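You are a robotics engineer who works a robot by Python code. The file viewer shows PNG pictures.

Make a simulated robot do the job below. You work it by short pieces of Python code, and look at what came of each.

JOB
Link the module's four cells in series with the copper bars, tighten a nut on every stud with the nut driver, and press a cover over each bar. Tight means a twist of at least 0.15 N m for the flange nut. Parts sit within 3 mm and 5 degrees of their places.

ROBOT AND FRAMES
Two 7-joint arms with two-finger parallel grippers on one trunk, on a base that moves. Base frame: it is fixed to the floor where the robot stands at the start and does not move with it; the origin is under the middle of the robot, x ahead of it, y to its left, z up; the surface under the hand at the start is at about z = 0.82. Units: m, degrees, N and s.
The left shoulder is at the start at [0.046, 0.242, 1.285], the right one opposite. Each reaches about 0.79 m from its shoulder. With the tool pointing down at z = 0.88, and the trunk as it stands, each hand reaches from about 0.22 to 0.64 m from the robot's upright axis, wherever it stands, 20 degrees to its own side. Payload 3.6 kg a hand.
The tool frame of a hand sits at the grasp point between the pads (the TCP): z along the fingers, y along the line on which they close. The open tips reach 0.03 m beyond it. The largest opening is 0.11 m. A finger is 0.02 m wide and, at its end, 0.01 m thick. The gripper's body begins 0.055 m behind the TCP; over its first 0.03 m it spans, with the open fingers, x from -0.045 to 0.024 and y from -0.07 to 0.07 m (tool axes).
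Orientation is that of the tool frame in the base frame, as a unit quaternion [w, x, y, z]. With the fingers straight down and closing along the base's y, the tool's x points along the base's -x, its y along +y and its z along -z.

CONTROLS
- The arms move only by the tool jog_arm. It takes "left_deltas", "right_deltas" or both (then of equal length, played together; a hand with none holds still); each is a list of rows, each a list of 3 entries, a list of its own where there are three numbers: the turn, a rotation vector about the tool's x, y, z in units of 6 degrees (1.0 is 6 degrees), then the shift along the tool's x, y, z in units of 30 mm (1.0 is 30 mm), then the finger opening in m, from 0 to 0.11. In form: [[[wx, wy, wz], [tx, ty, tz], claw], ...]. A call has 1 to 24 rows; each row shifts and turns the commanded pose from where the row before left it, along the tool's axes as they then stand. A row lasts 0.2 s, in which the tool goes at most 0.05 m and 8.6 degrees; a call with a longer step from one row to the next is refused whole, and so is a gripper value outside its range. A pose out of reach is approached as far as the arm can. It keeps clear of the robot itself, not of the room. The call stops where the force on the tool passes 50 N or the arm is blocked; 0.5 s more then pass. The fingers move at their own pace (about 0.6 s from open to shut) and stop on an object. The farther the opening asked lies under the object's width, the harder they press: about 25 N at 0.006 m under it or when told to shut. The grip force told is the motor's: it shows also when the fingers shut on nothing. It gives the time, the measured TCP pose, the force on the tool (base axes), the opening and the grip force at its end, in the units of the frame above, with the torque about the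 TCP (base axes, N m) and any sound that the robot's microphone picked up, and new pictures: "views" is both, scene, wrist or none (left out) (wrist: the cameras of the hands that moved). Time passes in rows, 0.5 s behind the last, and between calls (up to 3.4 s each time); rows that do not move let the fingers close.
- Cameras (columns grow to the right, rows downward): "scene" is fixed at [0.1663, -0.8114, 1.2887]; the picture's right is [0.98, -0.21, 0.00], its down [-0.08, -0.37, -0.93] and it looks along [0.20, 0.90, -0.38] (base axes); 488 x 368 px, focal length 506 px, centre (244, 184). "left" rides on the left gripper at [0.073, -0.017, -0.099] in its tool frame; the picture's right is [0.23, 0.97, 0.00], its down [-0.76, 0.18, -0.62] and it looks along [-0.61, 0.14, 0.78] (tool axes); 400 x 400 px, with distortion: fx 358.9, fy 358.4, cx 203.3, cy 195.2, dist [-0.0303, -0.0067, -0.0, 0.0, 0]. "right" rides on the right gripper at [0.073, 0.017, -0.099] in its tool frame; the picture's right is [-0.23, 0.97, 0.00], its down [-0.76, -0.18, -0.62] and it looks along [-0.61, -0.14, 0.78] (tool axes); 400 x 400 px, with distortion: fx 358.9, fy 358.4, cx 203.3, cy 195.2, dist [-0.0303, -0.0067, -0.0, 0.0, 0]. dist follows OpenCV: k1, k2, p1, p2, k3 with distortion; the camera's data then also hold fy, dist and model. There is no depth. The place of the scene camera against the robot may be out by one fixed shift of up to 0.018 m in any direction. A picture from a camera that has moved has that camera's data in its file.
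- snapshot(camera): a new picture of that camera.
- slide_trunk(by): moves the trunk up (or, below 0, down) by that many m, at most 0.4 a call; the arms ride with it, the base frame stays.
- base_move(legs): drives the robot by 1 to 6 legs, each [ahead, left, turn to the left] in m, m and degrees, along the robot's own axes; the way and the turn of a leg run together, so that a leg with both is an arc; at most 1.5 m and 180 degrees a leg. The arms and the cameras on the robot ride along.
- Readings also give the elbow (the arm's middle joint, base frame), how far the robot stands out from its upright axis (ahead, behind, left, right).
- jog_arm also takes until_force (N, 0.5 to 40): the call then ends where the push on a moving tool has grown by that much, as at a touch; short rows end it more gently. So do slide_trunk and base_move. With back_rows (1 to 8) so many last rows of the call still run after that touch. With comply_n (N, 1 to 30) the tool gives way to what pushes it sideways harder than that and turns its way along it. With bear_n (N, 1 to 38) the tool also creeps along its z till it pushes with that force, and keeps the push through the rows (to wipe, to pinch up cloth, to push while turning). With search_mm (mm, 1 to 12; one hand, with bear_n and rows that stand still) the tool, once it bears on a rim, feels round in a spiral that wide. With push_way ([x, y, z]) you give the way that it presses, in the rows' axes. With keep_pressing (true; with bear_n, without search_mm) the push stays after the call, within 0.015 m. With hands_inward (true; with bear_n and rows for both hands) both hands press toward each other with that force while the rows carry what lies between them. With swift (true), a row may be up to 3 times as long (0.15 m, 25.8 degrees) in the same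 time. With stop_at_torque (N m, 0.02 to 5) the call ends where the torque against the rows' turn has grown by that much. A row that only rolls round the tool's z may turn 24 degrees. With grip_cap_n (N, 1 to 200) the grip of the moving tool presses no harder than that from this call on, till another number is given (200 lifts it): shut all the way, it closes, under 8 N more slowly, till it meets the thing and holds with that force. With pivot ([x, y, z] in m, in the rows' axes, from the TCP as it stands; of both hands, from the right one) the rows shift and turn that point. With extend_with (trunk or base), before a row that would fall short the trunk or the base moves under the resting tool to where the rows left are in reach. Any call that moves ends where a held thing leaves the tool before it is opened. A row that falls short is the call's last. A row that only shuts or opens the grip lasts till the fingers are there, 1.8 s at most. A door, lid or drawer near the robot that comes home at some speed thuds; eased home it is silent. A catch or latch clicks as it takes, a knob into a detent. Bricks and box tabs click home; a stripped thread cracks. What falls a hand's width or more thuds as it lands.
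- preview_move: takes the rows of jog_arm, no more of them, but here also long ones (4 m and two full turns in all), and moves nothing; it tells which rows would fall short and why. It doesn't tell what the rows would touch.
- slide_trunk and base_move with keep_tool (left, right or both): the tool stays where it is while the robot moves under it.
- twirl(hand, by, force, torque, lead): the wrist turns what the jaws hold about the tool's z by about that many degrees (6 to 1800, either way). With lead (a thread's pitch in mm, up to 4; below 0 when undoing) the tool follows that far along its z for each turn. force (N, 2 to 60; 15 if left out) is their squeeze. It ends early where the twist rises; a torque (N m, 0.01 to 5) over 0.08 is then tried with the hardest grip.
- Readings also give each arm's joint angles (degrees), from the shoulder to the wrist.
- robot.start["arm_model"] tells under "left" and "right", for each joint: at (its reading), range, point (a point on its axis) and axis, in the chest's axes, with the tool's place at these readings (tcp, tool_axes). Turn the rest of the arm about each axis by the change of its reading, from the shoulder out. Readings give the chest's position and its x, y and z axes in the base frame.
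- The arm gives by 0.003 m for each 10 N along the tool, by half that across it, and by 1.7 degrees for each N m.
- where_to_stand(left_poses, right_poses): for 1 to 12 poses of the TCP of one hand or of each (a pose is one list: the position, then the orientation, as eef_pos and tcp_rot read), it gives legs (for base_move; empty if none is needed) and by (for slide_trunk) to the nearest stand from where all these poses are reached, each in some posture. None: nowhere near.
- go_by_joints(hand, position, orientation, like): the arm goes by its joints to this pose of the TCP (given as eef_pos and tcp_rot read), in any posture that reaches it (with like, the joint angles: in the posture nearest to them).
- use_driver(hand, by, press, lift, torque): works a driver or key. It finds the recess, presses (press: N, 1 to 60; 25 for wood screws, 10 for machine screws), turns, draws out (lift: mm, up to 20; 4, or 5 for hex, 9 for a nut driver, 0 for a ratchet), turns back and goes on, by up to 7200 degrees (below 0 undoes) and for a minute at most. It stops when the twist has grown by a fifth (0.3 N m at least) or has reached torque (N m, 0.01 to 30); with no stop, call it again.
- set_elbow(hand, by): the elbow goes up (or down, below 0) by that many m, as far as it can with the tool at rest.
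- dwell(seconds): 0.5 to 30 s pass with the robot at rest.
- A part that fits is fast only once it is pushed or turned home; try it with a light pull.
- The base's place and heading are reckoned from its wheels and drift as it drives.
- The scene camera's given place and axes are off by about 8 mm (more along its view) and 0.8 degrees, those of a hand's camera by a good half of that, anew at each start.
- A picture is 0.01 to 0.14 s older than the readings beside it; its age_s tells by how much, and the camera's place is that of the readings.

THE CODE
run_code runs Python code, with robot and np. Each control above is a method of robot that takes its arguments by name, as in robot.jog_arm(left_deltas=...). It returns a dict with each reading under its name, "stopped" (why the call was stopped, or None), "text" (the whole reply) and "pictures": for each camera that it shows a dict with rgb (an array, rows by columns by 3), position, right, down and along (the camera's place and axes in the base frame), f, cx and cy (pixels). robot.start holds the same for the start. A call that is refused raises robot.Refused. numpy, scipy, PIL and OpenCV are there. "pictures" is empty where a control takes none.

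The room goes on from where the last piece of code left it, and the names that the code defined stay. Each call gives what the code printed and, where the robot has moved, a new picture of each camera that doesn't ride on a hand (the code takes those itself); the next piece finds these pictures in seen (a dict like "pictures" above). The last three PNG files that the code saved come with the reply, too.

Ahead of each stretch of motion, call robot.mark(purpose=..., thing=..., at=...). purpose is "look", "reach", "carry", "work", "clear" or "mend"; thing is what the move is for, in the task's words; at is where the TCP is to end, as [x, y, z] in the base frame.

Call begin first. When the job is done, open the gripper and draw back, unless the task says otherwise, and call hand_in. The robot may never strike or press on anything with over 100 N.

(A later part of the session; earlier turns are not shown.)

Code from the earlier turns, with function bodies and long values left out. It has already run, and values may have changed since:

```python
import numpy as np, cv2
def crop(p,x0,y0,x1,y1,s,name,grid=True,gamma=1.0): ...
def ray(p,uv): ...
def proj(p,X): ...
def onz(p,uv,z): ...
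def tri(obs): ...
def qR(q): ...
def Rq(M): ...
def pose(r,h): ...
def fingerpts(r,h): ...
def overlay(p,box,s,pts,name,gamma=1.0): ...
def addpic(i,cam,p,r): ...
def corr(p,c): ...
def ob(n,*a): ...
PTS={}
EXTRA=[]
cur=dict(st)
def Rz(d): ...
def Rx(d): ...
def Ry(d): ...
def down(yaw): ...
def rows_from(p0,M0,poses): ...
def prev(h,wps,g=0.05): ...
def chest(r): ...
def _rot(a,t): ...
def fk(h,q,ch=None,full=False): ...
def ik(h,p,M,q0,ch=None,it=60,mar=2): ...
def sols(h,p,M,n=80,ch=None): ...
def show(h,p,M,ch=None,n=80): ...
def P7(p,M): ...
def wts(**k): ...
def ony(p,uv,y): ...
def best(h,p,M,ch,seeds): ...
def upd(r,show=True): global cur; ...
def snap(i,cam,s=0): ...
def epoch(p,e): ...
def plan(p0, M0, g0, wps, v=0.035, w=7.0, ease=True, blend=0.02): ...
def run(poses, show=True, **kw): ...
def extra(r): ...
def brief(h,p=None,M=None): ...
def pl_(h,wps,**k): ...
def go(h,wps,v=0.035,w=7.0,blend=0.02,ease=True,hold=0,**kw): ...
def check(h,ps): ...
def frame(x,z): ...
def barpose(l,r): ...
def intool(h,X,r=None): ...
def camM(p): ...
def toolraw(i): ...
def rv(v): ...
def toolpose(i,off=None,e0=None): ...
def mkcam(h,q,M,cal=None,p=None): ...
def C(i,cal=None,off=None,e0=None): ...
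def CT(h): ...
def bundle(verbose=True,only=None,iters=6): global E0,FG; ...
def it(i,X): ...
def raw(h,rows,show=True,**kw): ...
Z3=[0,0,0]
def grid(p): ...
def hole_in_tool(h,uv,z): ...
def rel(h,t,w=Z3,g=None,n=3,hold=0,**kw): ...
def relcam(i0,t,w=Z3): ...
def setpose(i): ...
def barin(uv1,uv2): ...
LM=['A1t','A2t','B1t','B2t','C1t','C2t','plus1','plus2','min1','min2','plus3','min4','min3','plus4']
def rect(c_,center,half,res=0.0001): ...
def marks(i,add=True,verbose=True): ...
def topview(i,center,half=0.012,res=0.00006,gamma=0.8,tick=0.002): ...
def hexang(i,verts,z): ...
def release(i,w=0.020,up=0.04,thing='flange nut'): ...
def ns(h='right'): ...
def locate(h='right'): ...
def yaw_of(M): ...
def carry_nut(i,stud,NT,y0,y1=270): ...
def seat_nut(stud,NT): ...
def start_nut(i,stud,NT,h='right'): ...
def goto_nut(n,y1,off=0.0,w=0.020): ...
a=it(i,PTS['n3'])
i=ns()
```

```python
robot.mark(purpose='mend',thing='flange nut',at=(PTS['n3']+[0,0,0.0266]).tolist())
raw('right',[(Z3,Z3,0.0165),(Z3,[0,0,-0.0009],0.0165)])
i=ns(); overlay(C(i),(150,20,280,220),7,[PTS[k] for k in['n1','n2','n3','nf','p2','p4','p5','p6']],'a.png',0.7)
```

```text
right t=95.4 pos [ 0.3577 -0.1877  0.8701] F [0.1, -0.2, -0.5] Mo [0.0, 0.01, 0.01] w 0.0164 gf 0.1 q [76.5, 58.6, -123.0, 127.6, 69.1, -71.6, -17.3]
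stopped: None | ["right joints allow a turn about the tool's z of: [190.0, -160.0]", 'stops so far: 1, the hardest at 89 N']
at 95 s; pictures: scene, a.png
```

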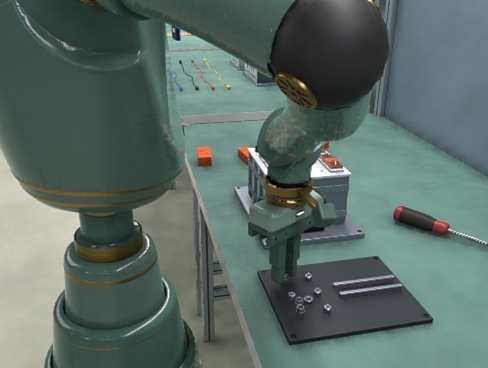

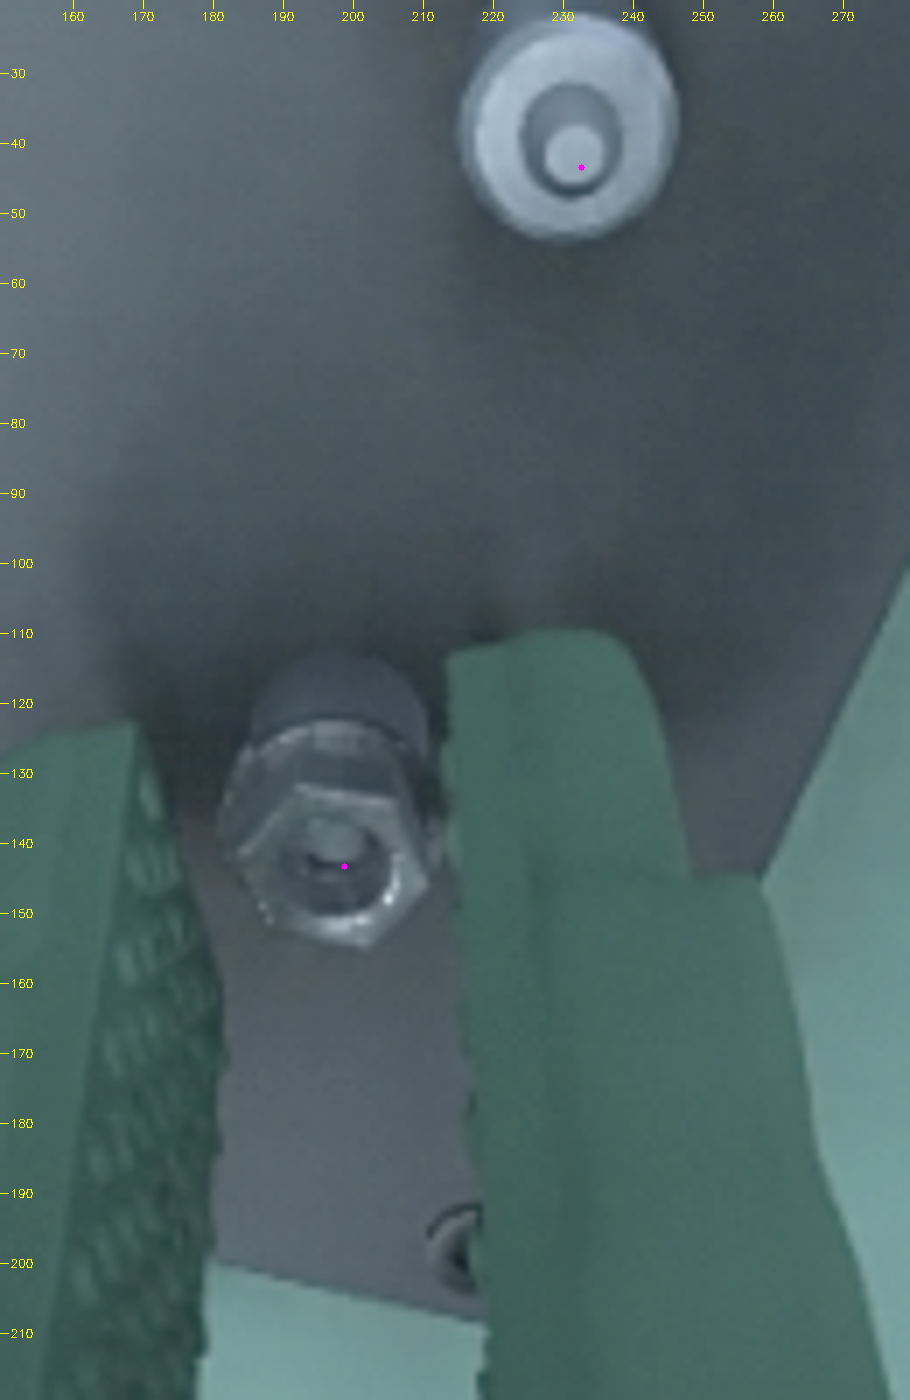

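```python
raw('right',[(Z3,Z3,0.0)]*2,grip_cap_n=6)
i=ns(); overlay(C(i),(150,20,280,220),7,[PTS[k] for k in['n1','n2','n3','nf','p2','p4','p5','p6']],'a.png',0.7)
```

```text
right t=96.6 pos [ 0.3576 -0.1875  0.8703] F [-1.0, 0.6, 0.3] Mo [-0.03, -0.03, 0.01] w 0.0099 gf 11.7 q [76.5, 58.5, -122.9, 127.6, 69.3, -71.7, -17.4]
stopped: None | ["right joints allow a turn about the tool's z of: [190.0, -160.0]", 'stops so far: 1, the hardest at 89 N']
at 97 s; pictures: scene, a.png
```

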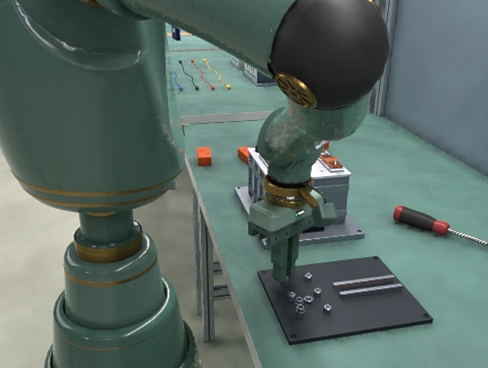

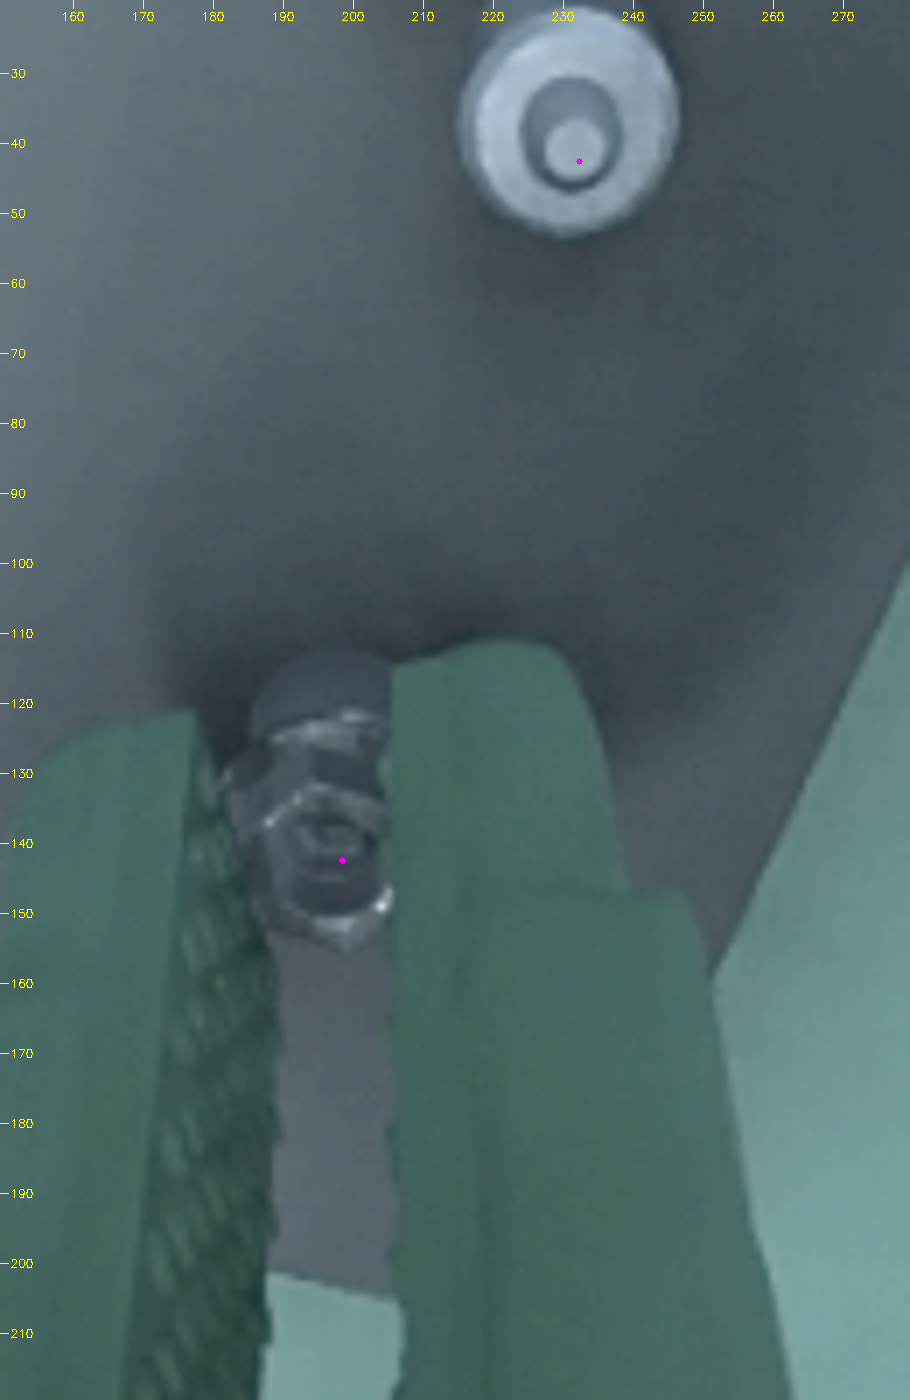

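```python
def carry_nut(i,stud,NT,y1=270):
    setpose(i); q,M=pose(cur,'right'); y0=yaw_of(M); y0=y0+360 if y0<-70 else y0
    Mt=down(y1); tgt=PTS[stud+'t']-Mt@(NT+[0,0,0.006+0.008])
    f=lambda s:down(y0+(y1-y0)*s)
    mid=np.array([q[0]+(tgt[0]-q[0])*0.3,-0.14,1.0]); mid2=np.array([q[0]+(tgt[0]-q[0])*0.8,min(tgt[1]-0.03,0.04),1.025])
    wps=[(q+[0,0,0.035],M,0),(mid,f(0.45),0),(mid2,f(0.85),0),(tgt+[0,0,0.02],Mt,0),(tgt,Mt,0)]
    w=max(9.5,(y1-y0)/17)
    q1=q+[0,0,0.007]; ps=[(q1,M,0)]+plan(q1,M,0,wps,v=0.035,w=w,blend=0.02)
    robot.mark(purpose='carry',thing='flange nut',at=(tgt-[0,0,0.0105]).tolist())
    run({'right':ps},swift=True)
ob('p2',i,(231.5,40.8)); bundle(False,iters=2); z=it(i,PTS['n3'])[2]; NT=hole_in_tool('right',(196.8,142.8),z); print(NT)
carry_nut(i,'C2',NT)
i,k=locate(); print(k,it(i,PTS['C2t'])-NT)
overlay(C(i),(160,100,240,170),12,[PTS[n] for n in LM],'a.png',0.7)
```

```text
[0.0001 0.0001 0.0267]
right t=101.0 pos [0.5036 0.1159 0.9916] F [-0.2, -0.7, -0.7] Mo [0.01, 0.01, 0.0] w 0.0099 gf 11.4 q [86.9, 3.4, -100.1, 86.3, 111.6, -94.8, -156.9] err mm [-1.1  1.1 -0.6] deg [-0.16  0.   -0.16]
stopped: None | ["right joints allow a turn about the tool's z of: [360.0, -20.0]", 'stops so far: 1, the hardest at 89 N']
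2 [-0.0011  0.0003  0.0132]
at 101 s; pictures: scene, a.png
```

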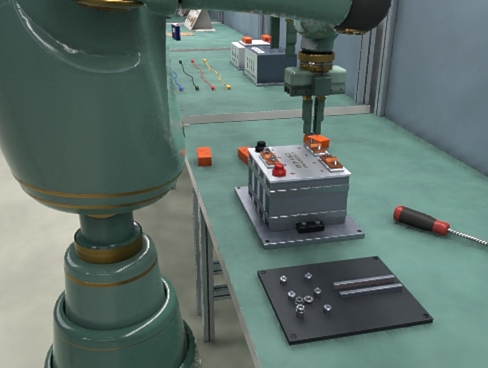

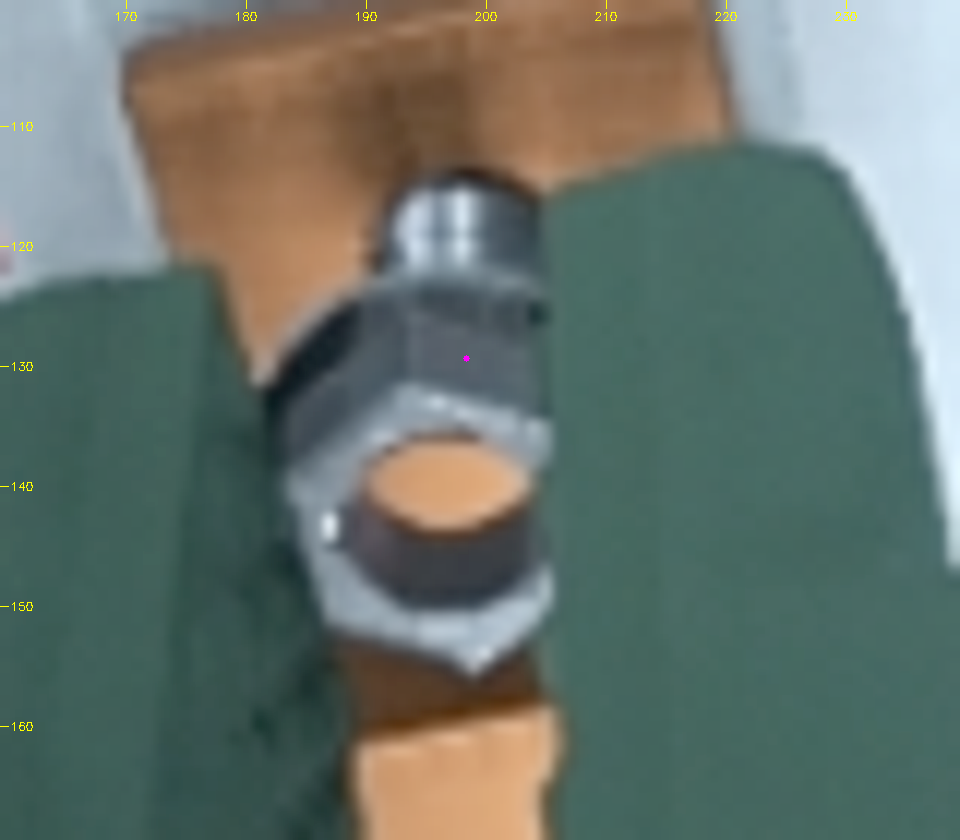

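```python
NT=hole_in_tool('right',(196.7,143.0),0.0267)
i,d=seat_nut('C2',NT)
if d[2]<0.0046 and np.hypot(*d[:2])<0.0007: i,d=start_nut(i,'C2',NT)
```

```text
R45 2 [-0.0011  0.0004  0.0132]
R46 3 [ 0.0009 -0.0012  0.0093]
right t=104.2 pos [0.5056 0.115  0.9817] F [2.6, -0.7, -1.3] Mo [-0.04, -0.03, 0.0] w 0.0099 gf 11.8 q [85.7, 3.5, -100.4, 85.9, 110.1, -94.1, -157.2]
stopped: stopped in row 8 (right hand): the force on the tool changed by as much as was asked; the commanded pose now lies on the row's line, as far along as the tool got | ["right joints allow a turn about the tool's z of: [360.0, -20.0]", 'stops so far: 1, the hardest at 89 N', "stopped in row 8 (right hand): the force on the tool changed by as much as was asked; the commanded pose now lies on the row's line, as far along as the tool got"]
R47 2 [-0.0002 -0.0003  0.0032]
right t=107.7 pos [0.5035 0.1152 0.9809] F [3.4, -2.1, 2.0] Mo [-0.09, -0.05, 0.01] w 0.0099 gf 11.0 q [113.5, -11.9, -136.5, 86.3, 134.4, -51.9, 121.4]
stopped: None | ["right joints allow a turn about the tool's z of: [60.0, -320.0]", 'stops so far: 1, the hardest at 89 N']
R48 4 [-0.0002 -0.      0.0021] [0.5044 0.1148 0.9803]
at 108 s; pictures: scene, a.png
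```

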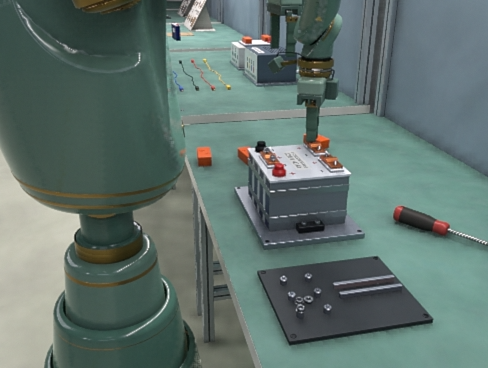

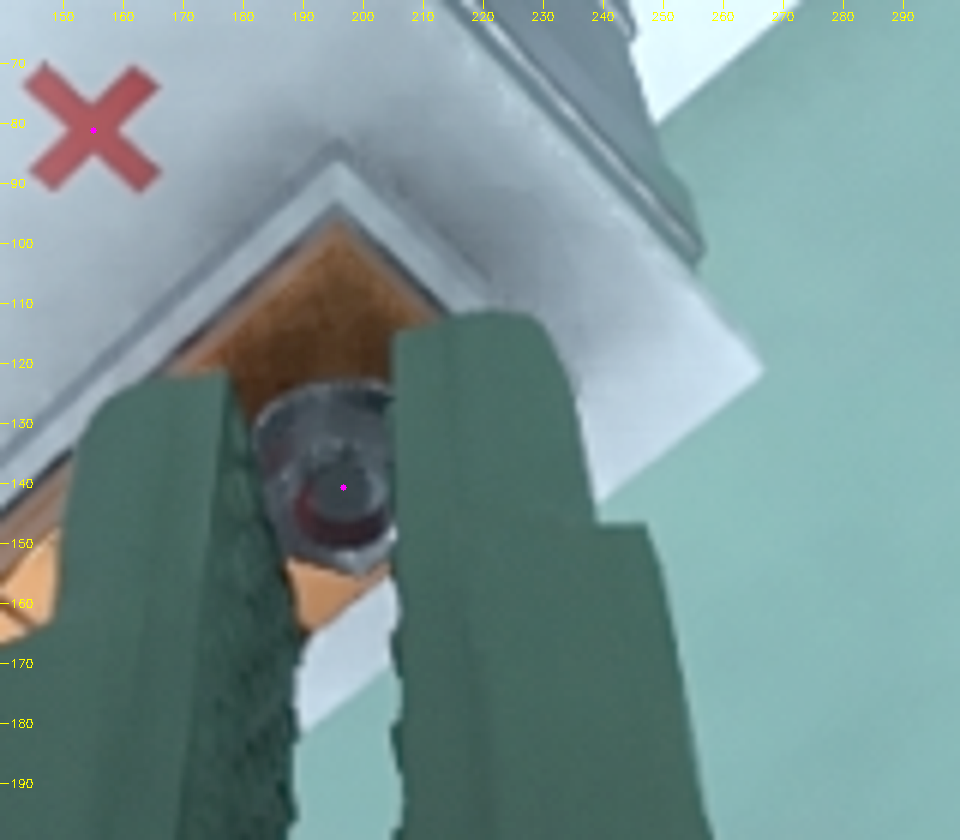

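```python
release(i); i,k=locate(); overlay(C(i),(60,0,330,200),4,[PTS[n] for n in LM],'b.png',0.7)
q,M=pose(cur,'right'); N=PTS['n1']
check('right',pl_('right',[((0.43,-0.10,1.015),down(45),0.02),(N+[0,0,0.09],down(119),0.02),(N+[0,0,0.026],down(119),0.02),((0.4,-0.14,1.0),down(190),0.02),(PTS['C1t']+[0,0,0.06],down(270),0.02),(PTS['C1t']+[0,0,0.03],down(270),0.02)],w=20,v=0.06))
i=goto_nut('n1',119)
```

```text
right 19 every row is in reach
right t=113.6 pos [ 0.3558 -0.2688  0.8848] F [-0.1, 0.3, -0.8] Mo [0.01, -0.02, -0.01] w 0.0194 gf 0.1 q [84.0, 75.6, -126.7, 128.1, 72.9, -67.0, -36.2] err mm [-1.6  0.   1.2] deg [-0.16 -0.04 -0.18]
stopped: None | ["right joints allow a turn about the tool's z of: [210.0, -140.0]", 'stops so far: 1, the hardest at 89 N']
R50
at 114 s; pictures: scene, b.png, a.png
```

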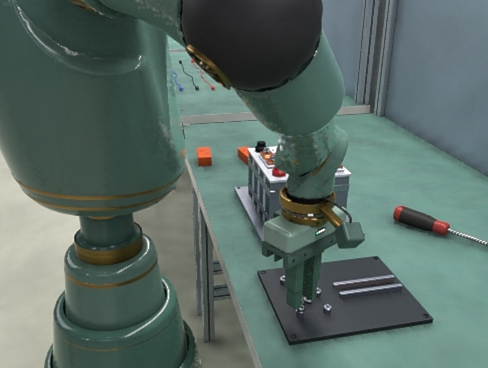

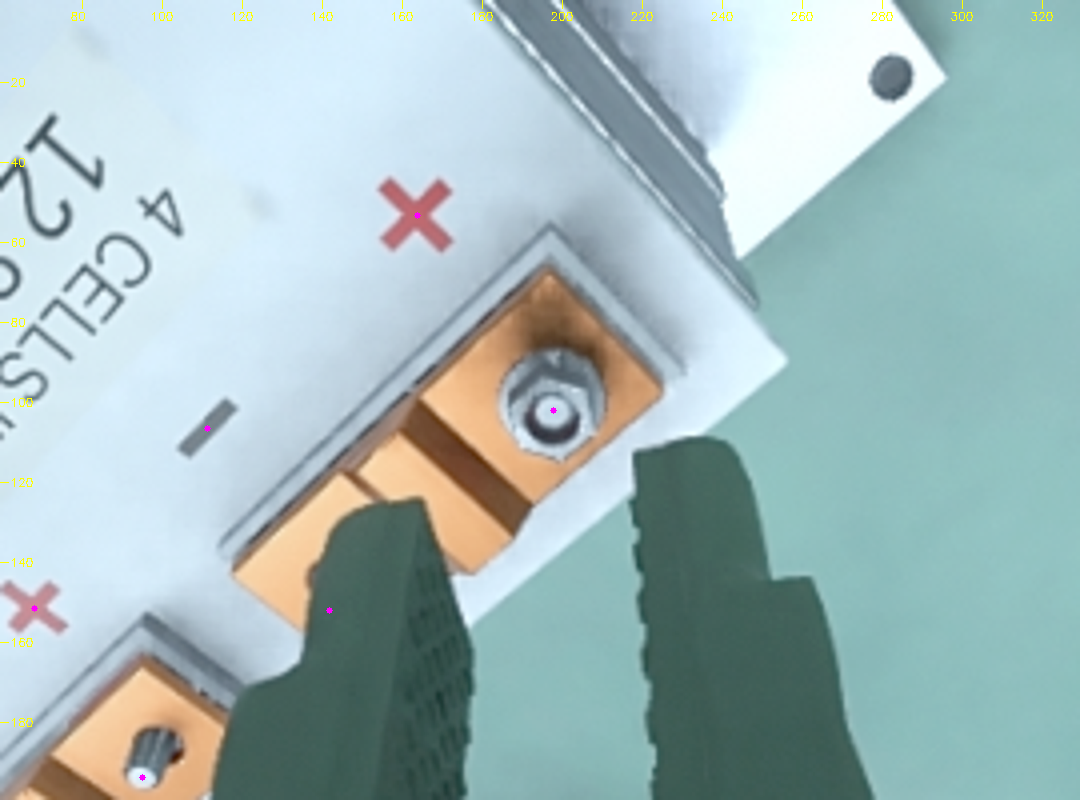

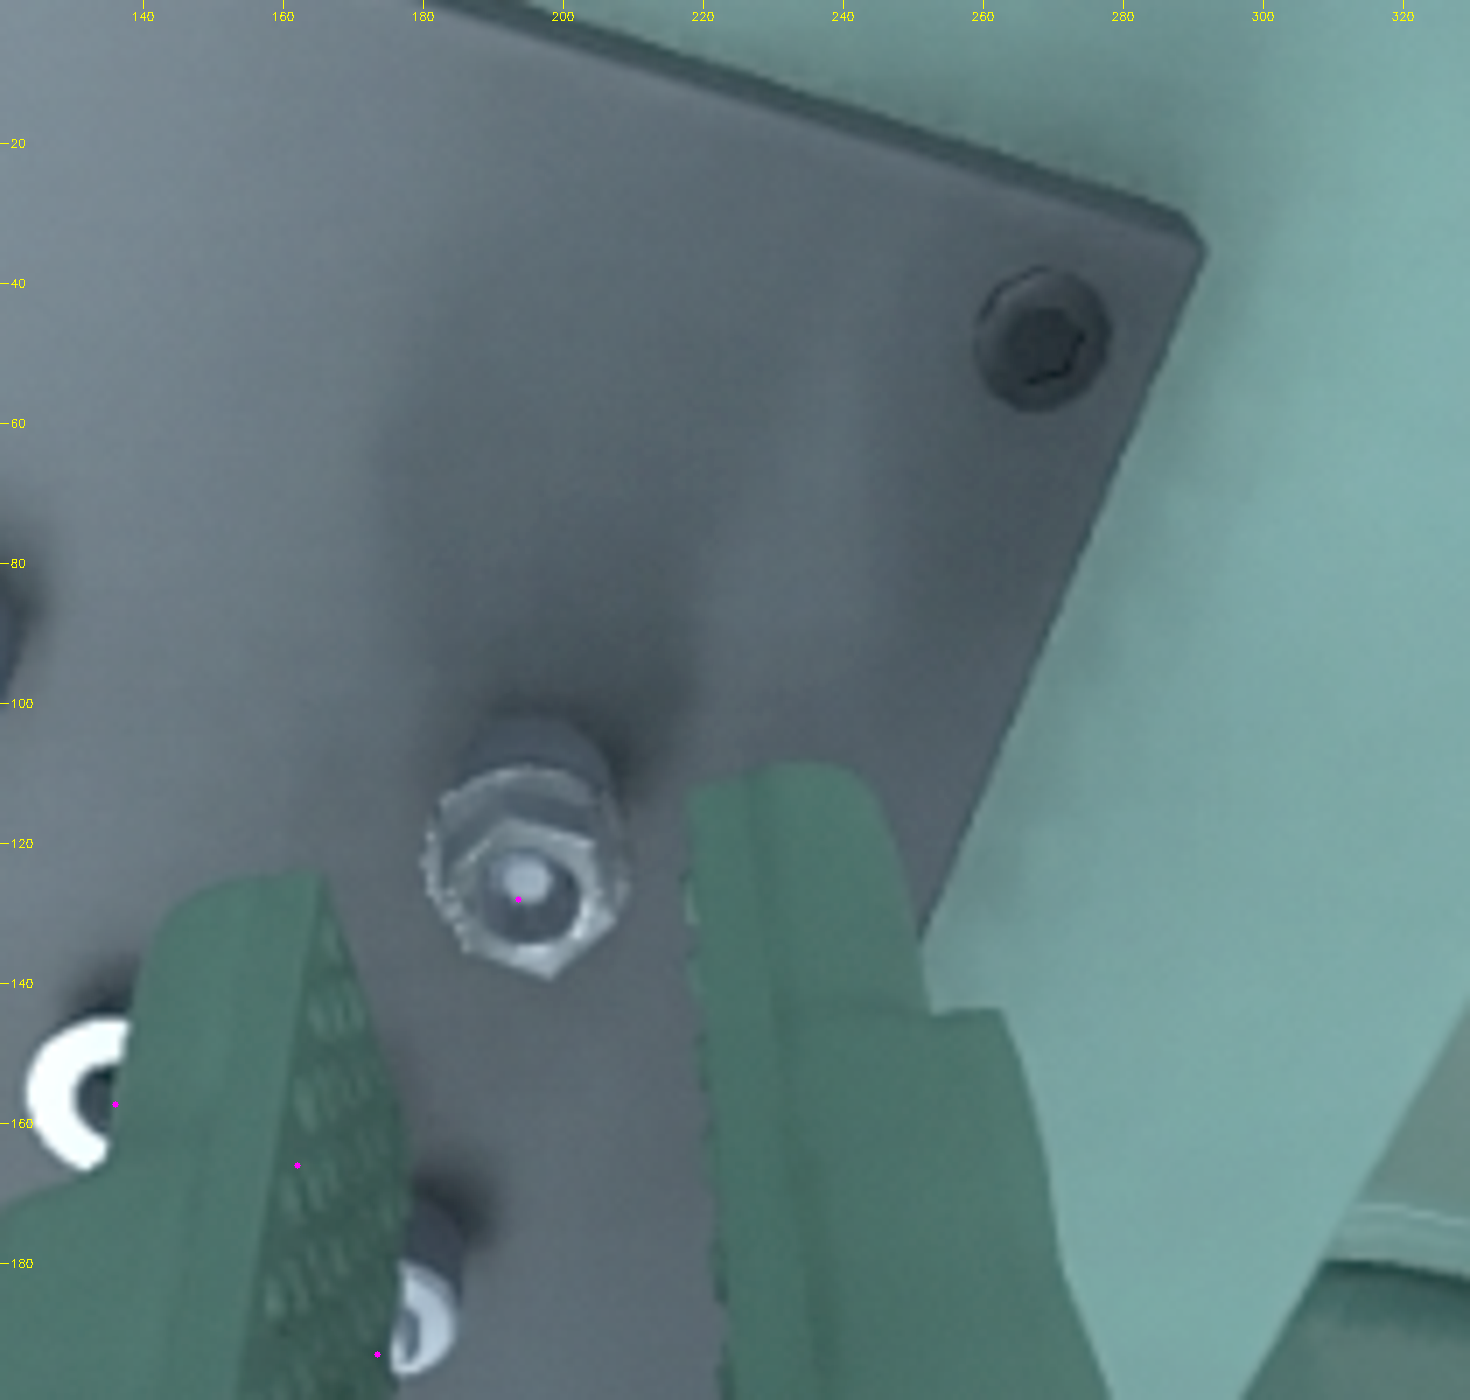

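```python
EXTRA.append(lambda p:np.array([p['n1'][2]-p['n3'][2],p['n5old'][2]-p['n3'][2],p['n4'][2]-p['n6'][2],p['n2'][2]-p['n6'][2],p['nf'][2]-p['n6'][2],p['p2'][2]-p['p5'][2],p['p4'][2]-p['p5'][2],p['p6'][2]-p['p5'][2]])/0.0001)
for n,uv in {'n1':(194.8,127.8),'ts_nr':(268.5,48.3)}.items(): ob(n,i,uv)
bundle(only=['n','p2'],iters=2); a=it(i,PTS['n1']); print(a)
rel('right',a-[0.0,0,0.0267],n=5,until_force=3)
i=ns(); overlay(C(i),(150,20,300,200),7,[PTS[k] for k in['n1','n2','n3','nf','p2','p4','p5','p6','ts_nr']],'a.png',0.7)
```

```text
scene [-16.1255   8.8671   3.0881] [-1.4795  0.6951 -0.1219] sd [1.3 1.2 1.2]
left [-0.186  -5.3136 -0.0835] [-0.2232 -0.3201 -0.5762] sd [0.5 0.5 0.6]
right [ 1.4939  0.5122 -0.0603] [-0.3094  0.4043 -0.0369] sd [0.2 0.3 0.4]
FG [0.0097 0.03   0.0009] E0 [ 0.0019 -0.0008  0.0004] cost 80.6 finger res 1.2
big: []
off {'R27': [0.2, -0.1, 0.0], 'R33': [-0.1, -0.9, -0.2], 'R19': [0.4, -0.1, -0.3], 'R43': [-0.3, 0.4, 0.1]}
n1 [ 0.3572 -0.2688  0.8433] [0.2 0.2 0.6]
n2 [ 0.3659 -0.2385  0.8335] [0.2 0.2 0.6]
n3 [ 0.3574 -0.1889  0.8433] [0.2 0.2 0.5]
n4 [ 0.4137 -0.2632  0.8335] [0.2 0.2 0.6]
n6 [ 0.3934 -0.1703  0.8335] [0.2 0.3 0.6]
p2 [ 0.3573 -0.2288  0.8408] [0.2 0.2 0.5]
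n5old [ 0.3973 -0.2287  0.8433] [0.2 0.2 0.5]
nf [ 0.3794 -0.2401  0.8335] [0.2 0.2 0.6]
[-0.0008 -0.0012  0.0415]
right t=114.9 pos [ 0.3581 -0.2676  0.8706] F [0.2, 0.4, -1.0] Mo [-0.01, 0.03, -0.02] w 0.0194 gf 0.1 q [81.8, 73.5, -126.8, 126.0, 70.6, -64.6, -35.4]
stopped: None | ["right joints allow a turn about the tool's z of: [210.0, -140.0]", 'stops so far: 1, the hardest at 89 N']
at 115 s; pictures: scene, a.png
```

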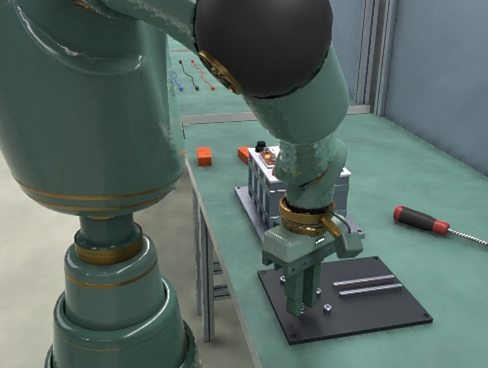

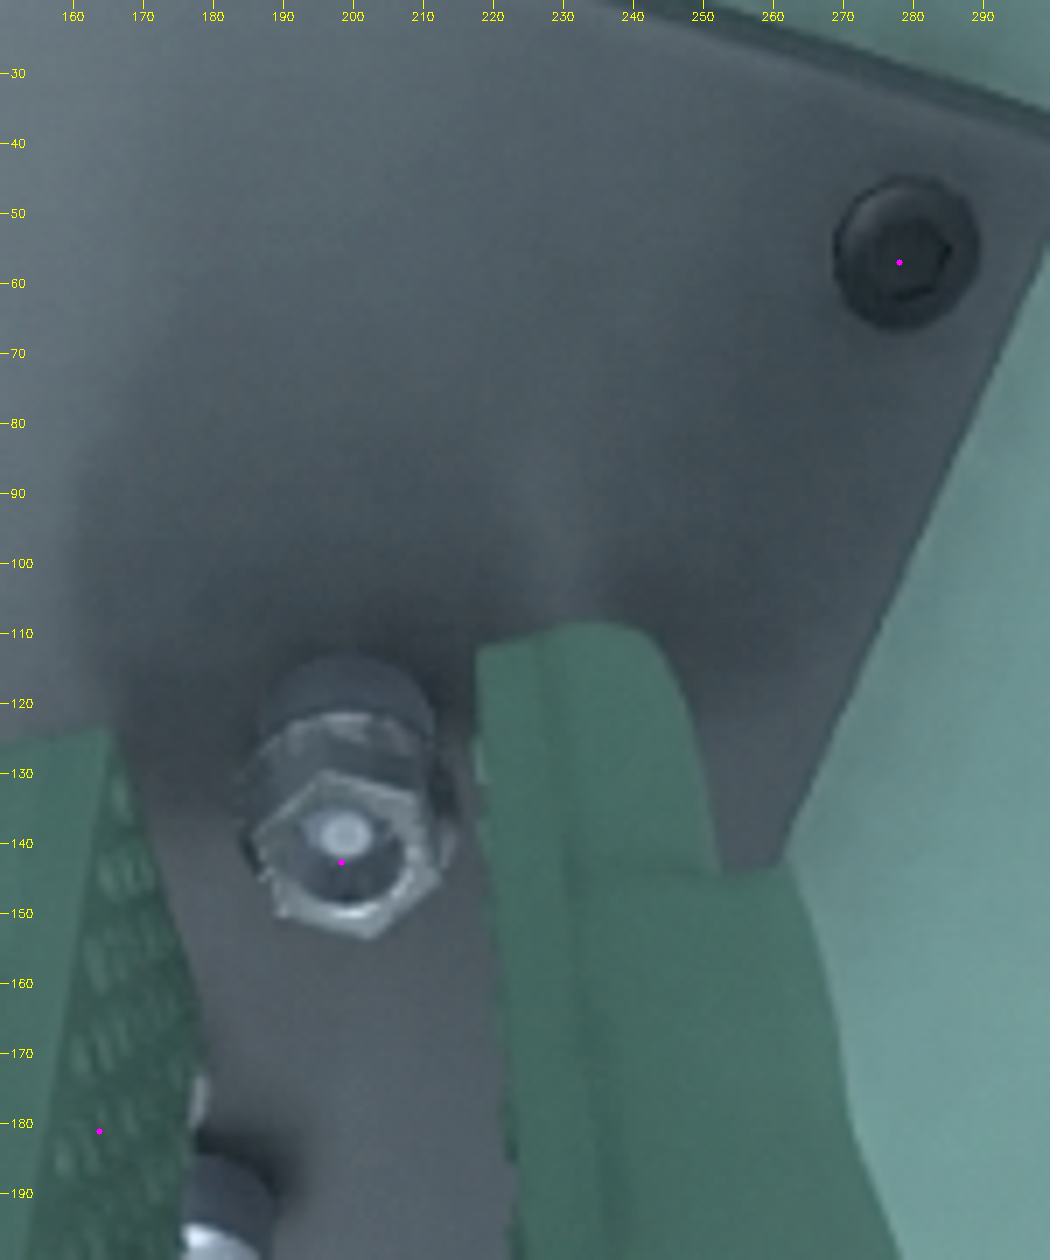

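```python
for n,uv in {'n1':(199,141.8),'ts_nr':(279.3,56)}.items(): ob(n,i,uv)
bundle(False,iters=2); a=it(i,PTS['n1']); print(a)
raw('right',[(Z3,[0,a[1]*0.9,a[2]-0.0266],0.016)])
i=ns(); overlay(C(i),(150,20,300,200),7,[PTS[k] for k in['n1','n2','n3','nf','p2','p4','p5','p6','ts_nr']],'a.png',0.7)
```

```text
[-0.0001  0.0009  0.0276]
right t=115.6 pos [ 0.3577 -0.2677  0.8694] F [0.3, -0.6, 0.4] Mo [-0.03, 0.0, 0.02] w 0.0169 gf 0.0 q [81.4, 73.5, -126.8, 126.2, 69.3, -64.4, -34.7]
stopped: None | ["right joints allow a turn about the tool's z of: [210.0, -140.0]", 'stops so far: 1, the hardest at 89 N']
at 116 s; pictures: scene, a.png
```

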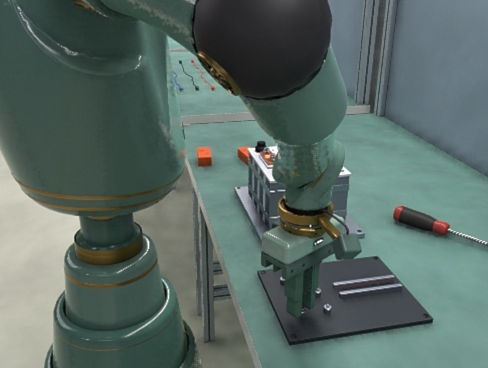

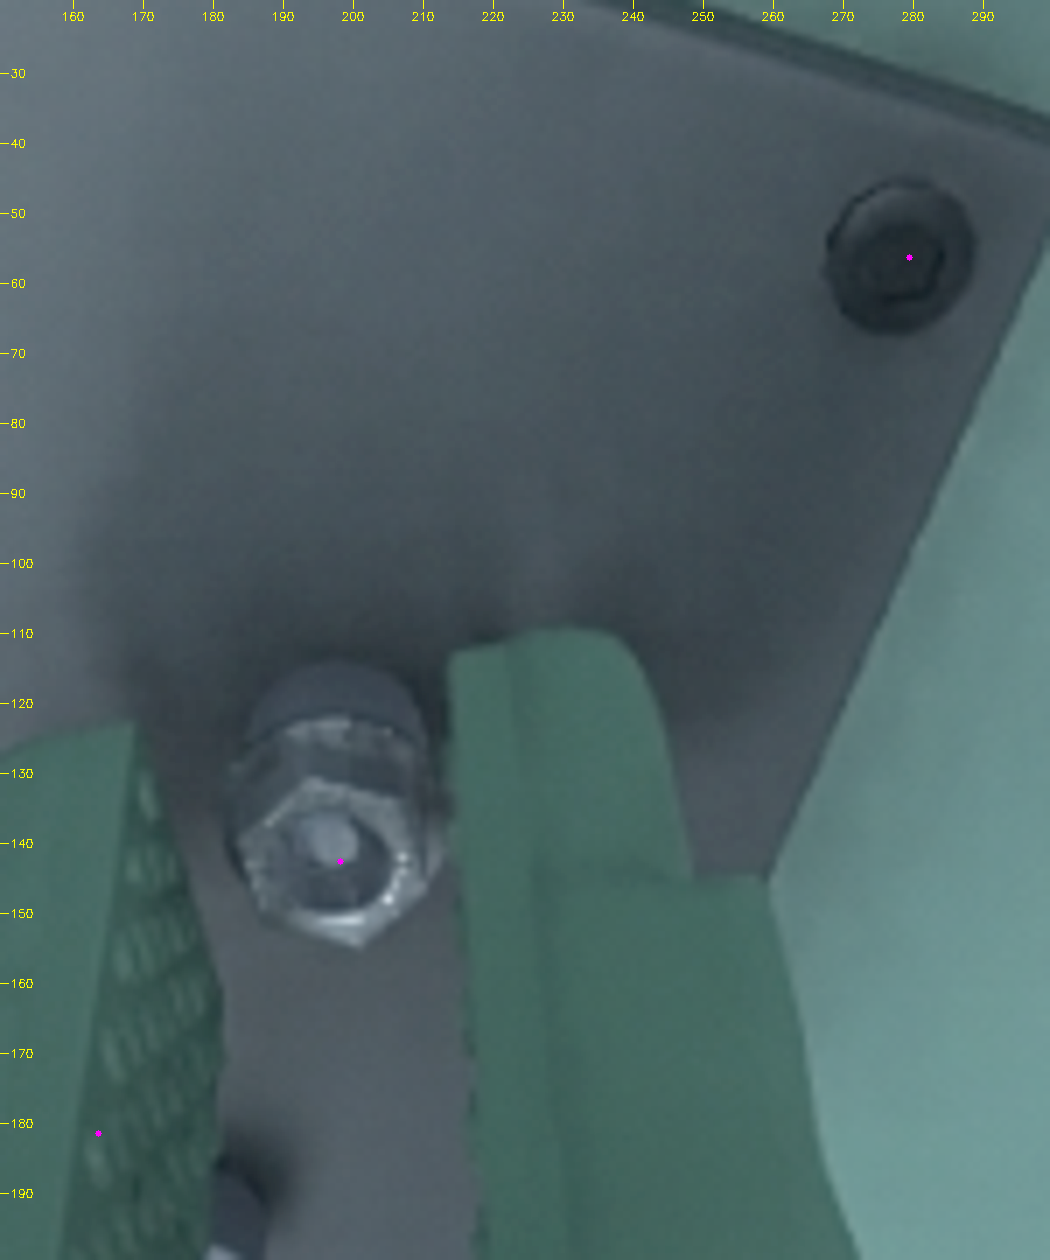

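```python
for n,uv in {'n1':(197.3,142.7),'ts_nr':(278.4,56.5)}.items(): ob(n,i,uv)
bundle(False,iters=2); a=it(i,PTS['n1']); print(a)
assert abs(a[1])<0.0005 and 0.026<a[2]<0.0272
raw('right',[(Z3,Z3,0.0)]*2,grip_cap_n=6)
i=ns(); overlay(C(i),(150,20,300,200),6,[PTS[k] for k in['n1','n2','n3','nf','p2','p4','p5','p6','ts_nr']],'b.png',0.7)
if 0.0088<cur['right_grip_width']<0.0104 and np.linalg.norm(cur['right_wrist_force'])<4:
    NT=np.array([a[0],0,a[2]]); carry_nut(i,'C1',NT)
    i,k=locate(); print(k,it(i,PTS['C1t'])-NT)
    overlay(C(i),(160,100,240,170),12,[PTS[n] for n in LM],'a.png',0.7)
```

```text
[0.0004 0.0003 0.0263]
right t=116.8 pos [ 0.3576 -0.2676  0.8696] F [-0.1, 0.4, 0.4] Mo [-0.02, 0.02, 0.01] w 0.0094 gf 11.0 q [81.4, 73.5, -126.8, 126.2, 69.5, -64.4, -34.7]
stopped: None | ["right joints allow a turn about the tool's z of: [210.0, -140.0]", 'stops so far: 1, the hardest at 89 N']
right t=121.2 pos [0.5031 0.0738 0.9896] F [0.9, 0.2, 0.9] Mo [-0.02, 0.0, 0.0] w 0.0094 gf 10.5 q [86.2, 11.3, -98.7, 93.5, 110.9, -96.5, -157.2] err mm [-1.7  1.3 -2.3] deg [-0.08  0.41  0.  ]
stopped: None | ["right joints allow a turn about the tool's z of: [360.0, -20.0]", 'stops so far: 1, the hardest at 89 N']
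4 [-0.0005  0.0006  0.0116]
at 121 s; pictures: scene, b.png, a.png
```

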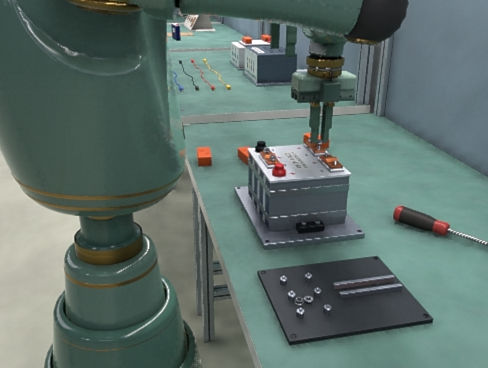

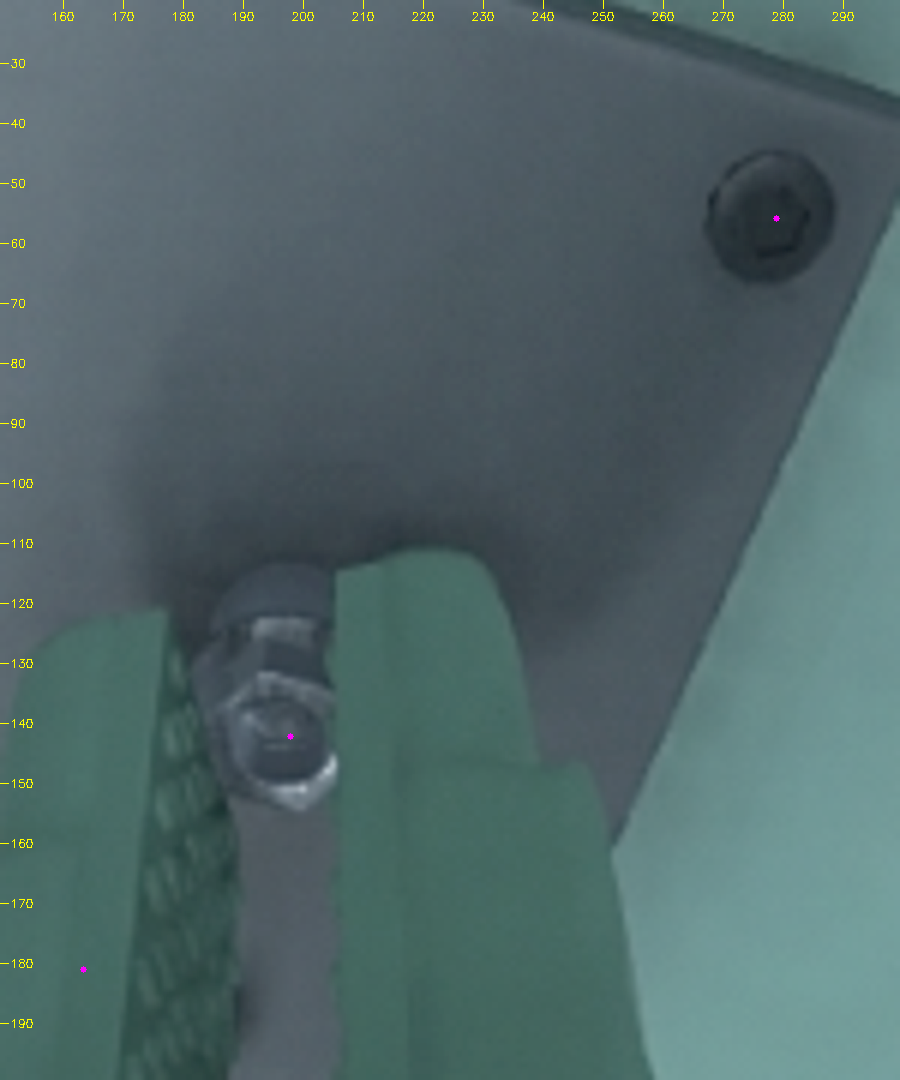

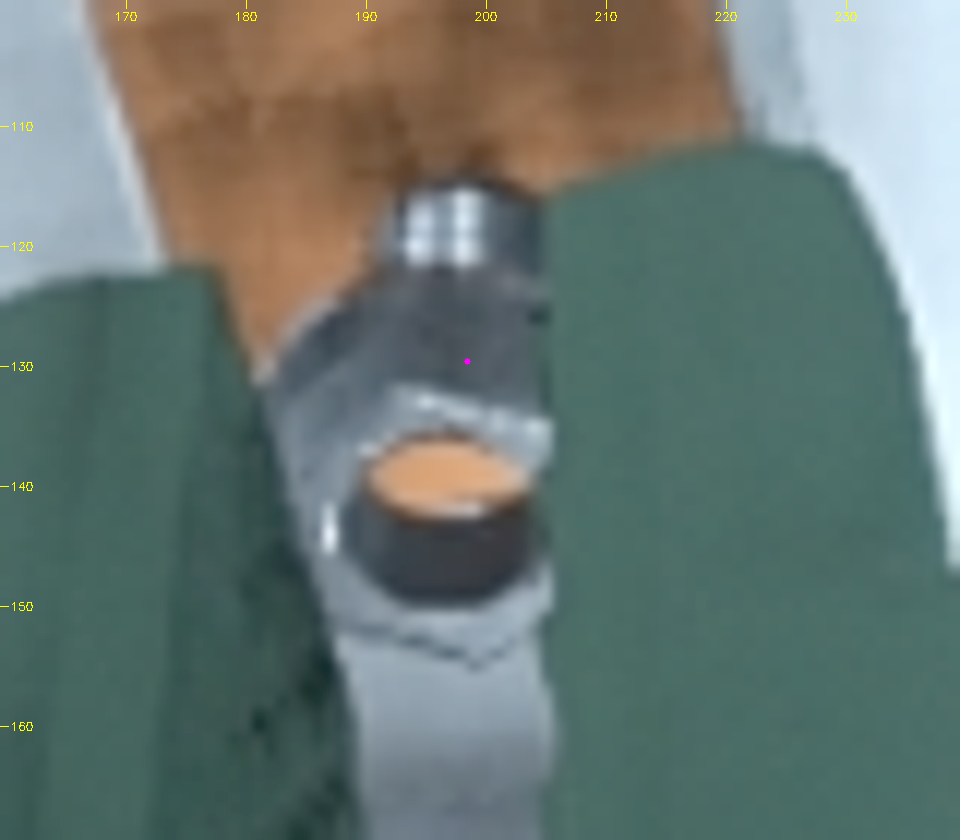

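```python
NT=hole_in_tool('right',(196.7,142.9),0.0265)
i,d=seat_nut('C1',NT)
if d[2]<0.0046 and np.hypot(*d[:2])<0.0007: i,d=start_nut(i,'C1',NT)
```

```text
R55 4 [-0.0003  0.0006  0.0114]
R56 4 [-0.0003 -0.0015  0.009 ]
right t=124.1 pos [0.5052 0.073  0.981 ] F [1.5, -1.0, -0.4] Mo [-0.01, -0.1, 0.0] w 0.0094 gf 11.1 q [85.2, 11.3, -98.9, 93.1, 109.6, -95.9, -157.4]
stopped: stopped in row 7 (right hand): the force on the tool changed by as much as was asked; the commanded pose now lies on the row's line, as far along as the tool got | ["right joints allow a turn about the tool's z of: [360.0, -20.0]", 'stops so far: 1, the hardest at 89 N', "stopped in row 7 (right hand): the force on the tool changed by as much as was asked; the commanded pose now lies on the row's line, as far along as the tool got"]
R57 3 [ 0.     -0.0002  0.0036]
right t=127.5 pos [0.5052 0.0738 0.9797] F [1.7, -1.5, 1.6] Mo [-0.06, -0.05, 0.04] w 0.0094 gf 10.6 q [113.4, -3.5, -135.0, 92.8, 128.6, -53.6, 122.9]
stopped: None | ["right joints allow a turn about the tool's z of: [60.0, -320.0]", 'stops so far: 1, the hardest at 89 N']
R58 3 [ 0.0002 -0.0001  0.0021] [0.5053 0.0728 0.9802]
at 128 s; pictures: scene, a.png
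```

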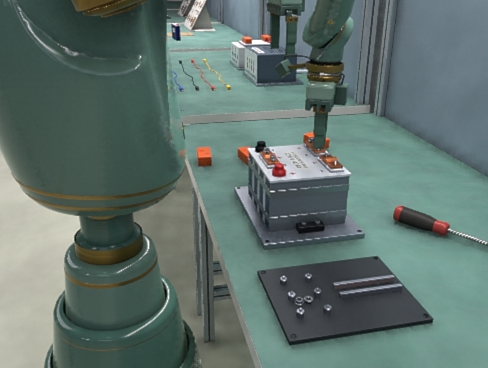

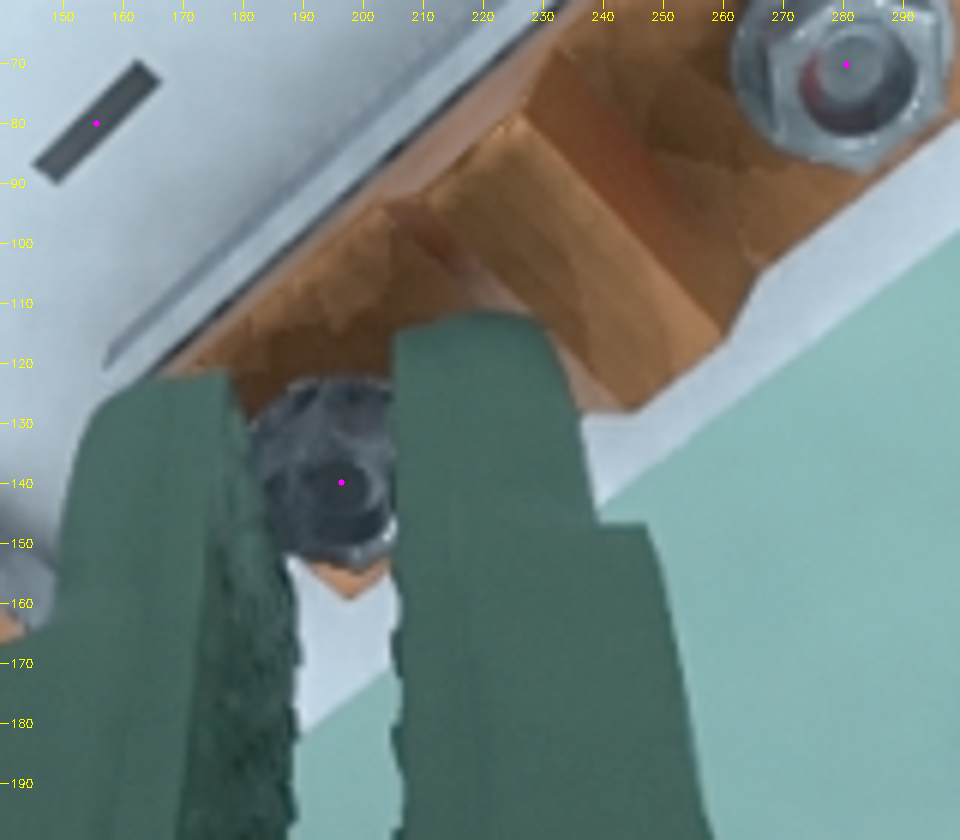

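```python
release(i); i,k=locate(); overlay(C(i),(60,0,330,200),4,[PTS[n] for n in LM],'b.png',0.7)
HO=np.array([0.44,0.07,1.10])
MR=Rx(90)@down(0); ML=Rx(-90)@down(0)
N=PTS['nf']
check('right',pl_('right',[((0.43,-0.10,1.015),down(-15),0.02),(N+[0,0,0.09],down(-5),0.02),(N+[0,0,0.026],down(-5),0.02),((0.40,-0.20,0.98),down(-5),0.02),(HO-[0,0.03,0],MR,0.02)],w=10,v=0.05))
check('left',pl_('left',[(HO+[0,0.08,0],ML,0.02),(HO+[0,0.03,0],ML,0.02)],w=10,v=0.05))
for roll in(-30,30): check('left',pl_('left',[(HO+[0,0.08,0],ML@Rz(roll),0.02),(HO+[0,0.03,0],ML@Rz(roll),0.02)],w=10,v=0.05))
show('right',HO-[0,0.03,0],MR);print();show('left',HO+[0,0.03,0],ML)
```

```text
right 22 every row is in reach
left 12 every row is in reach
left 12 left hand would fall short: row 12 (row 12: the arm would meet the other arm; short by 0.008 m and 0.0 degrees; another posture of the arm reaches the last pose; with extend_with the robot looks for a place from which the rows are in reach)
left 12 left hand would fall short: row 8, 9, 10, 11, 12 (row 8: joint 7 at its end (1 is at the shoulder); short by 0.018 m and 9.0 degrees; another posture of the arm reaches the last pose; with extend_with the robot looks for a place from which the rows are in reach)
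   [  9.  14. -14. 119. 120. -84.  55.] margin 25 elbow [ 0.19 -0.24  0.98]
   [ 25.  41. -42. 119. 132. -47.  31.] margin 25 elbow [ 0.25 -0.36  1.06]
   [ 66.  53. -94. 119.  -1.  28. 136.] margin 25 elbow [ 0.32 -0.4   1.18]
   [  91.   47. -124.  119.   36.   37.  100.] margin 23 elbow [ 0.36 -0.38  1.25]
   [  94.   46. -128.  119. -120.  -39.  -64.] margin 19 elbow [ 0.37 -0.38  1.26]
   [   7.  -12.    4.  119. -141.  123.  168.] margin 4 elbow [ 0.18 -0.11  0.98]
   [  70.   53.  -98.  119. -161.  -28.  -35.] margin 3 elbow [ 0.33 -0.4   1.19]
   [ 44.  50. -66. 119. -41.  32. 170.] margin 2 elbow [ 0.29 -0.39  1.12]

   [ 23.  39. -39. 119. 130. -50.  35.] margin 25 elbow [0.24 0.49 1.05]
   [  8.   8. -10. 119. 120. -93.  59.] margin 25 elbow [0.19 0.35 0.98]
   [  88.   48. -120.  119.   33.   35.  103.] margin 25 elbow [0.36 0.53 1.24]
   [  82.   50. -113.  119. -139.  -32.  -52.] margin 25 elbow [0.35 0.53 1.23]
   [ 56.  52. -81. 119. -20.  28. 153.] margin 19 elbow [0.31 0.54 1.15]
   [ 102.   40. -139.  119. -106.  -48.  -70.] margin 8 elbow [0.39 0.5  1.3 ]
   [   8.  -18.    8.  119. -151.  133.  160.] margin 5 elbow [0.18 0.22 0.99]
   [   8.  -21.   10.  119.  129. -139.   82.] margin 2 elbow [0.18 0.21 0.99]
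at 129 s; pictures: scene, b.png
```

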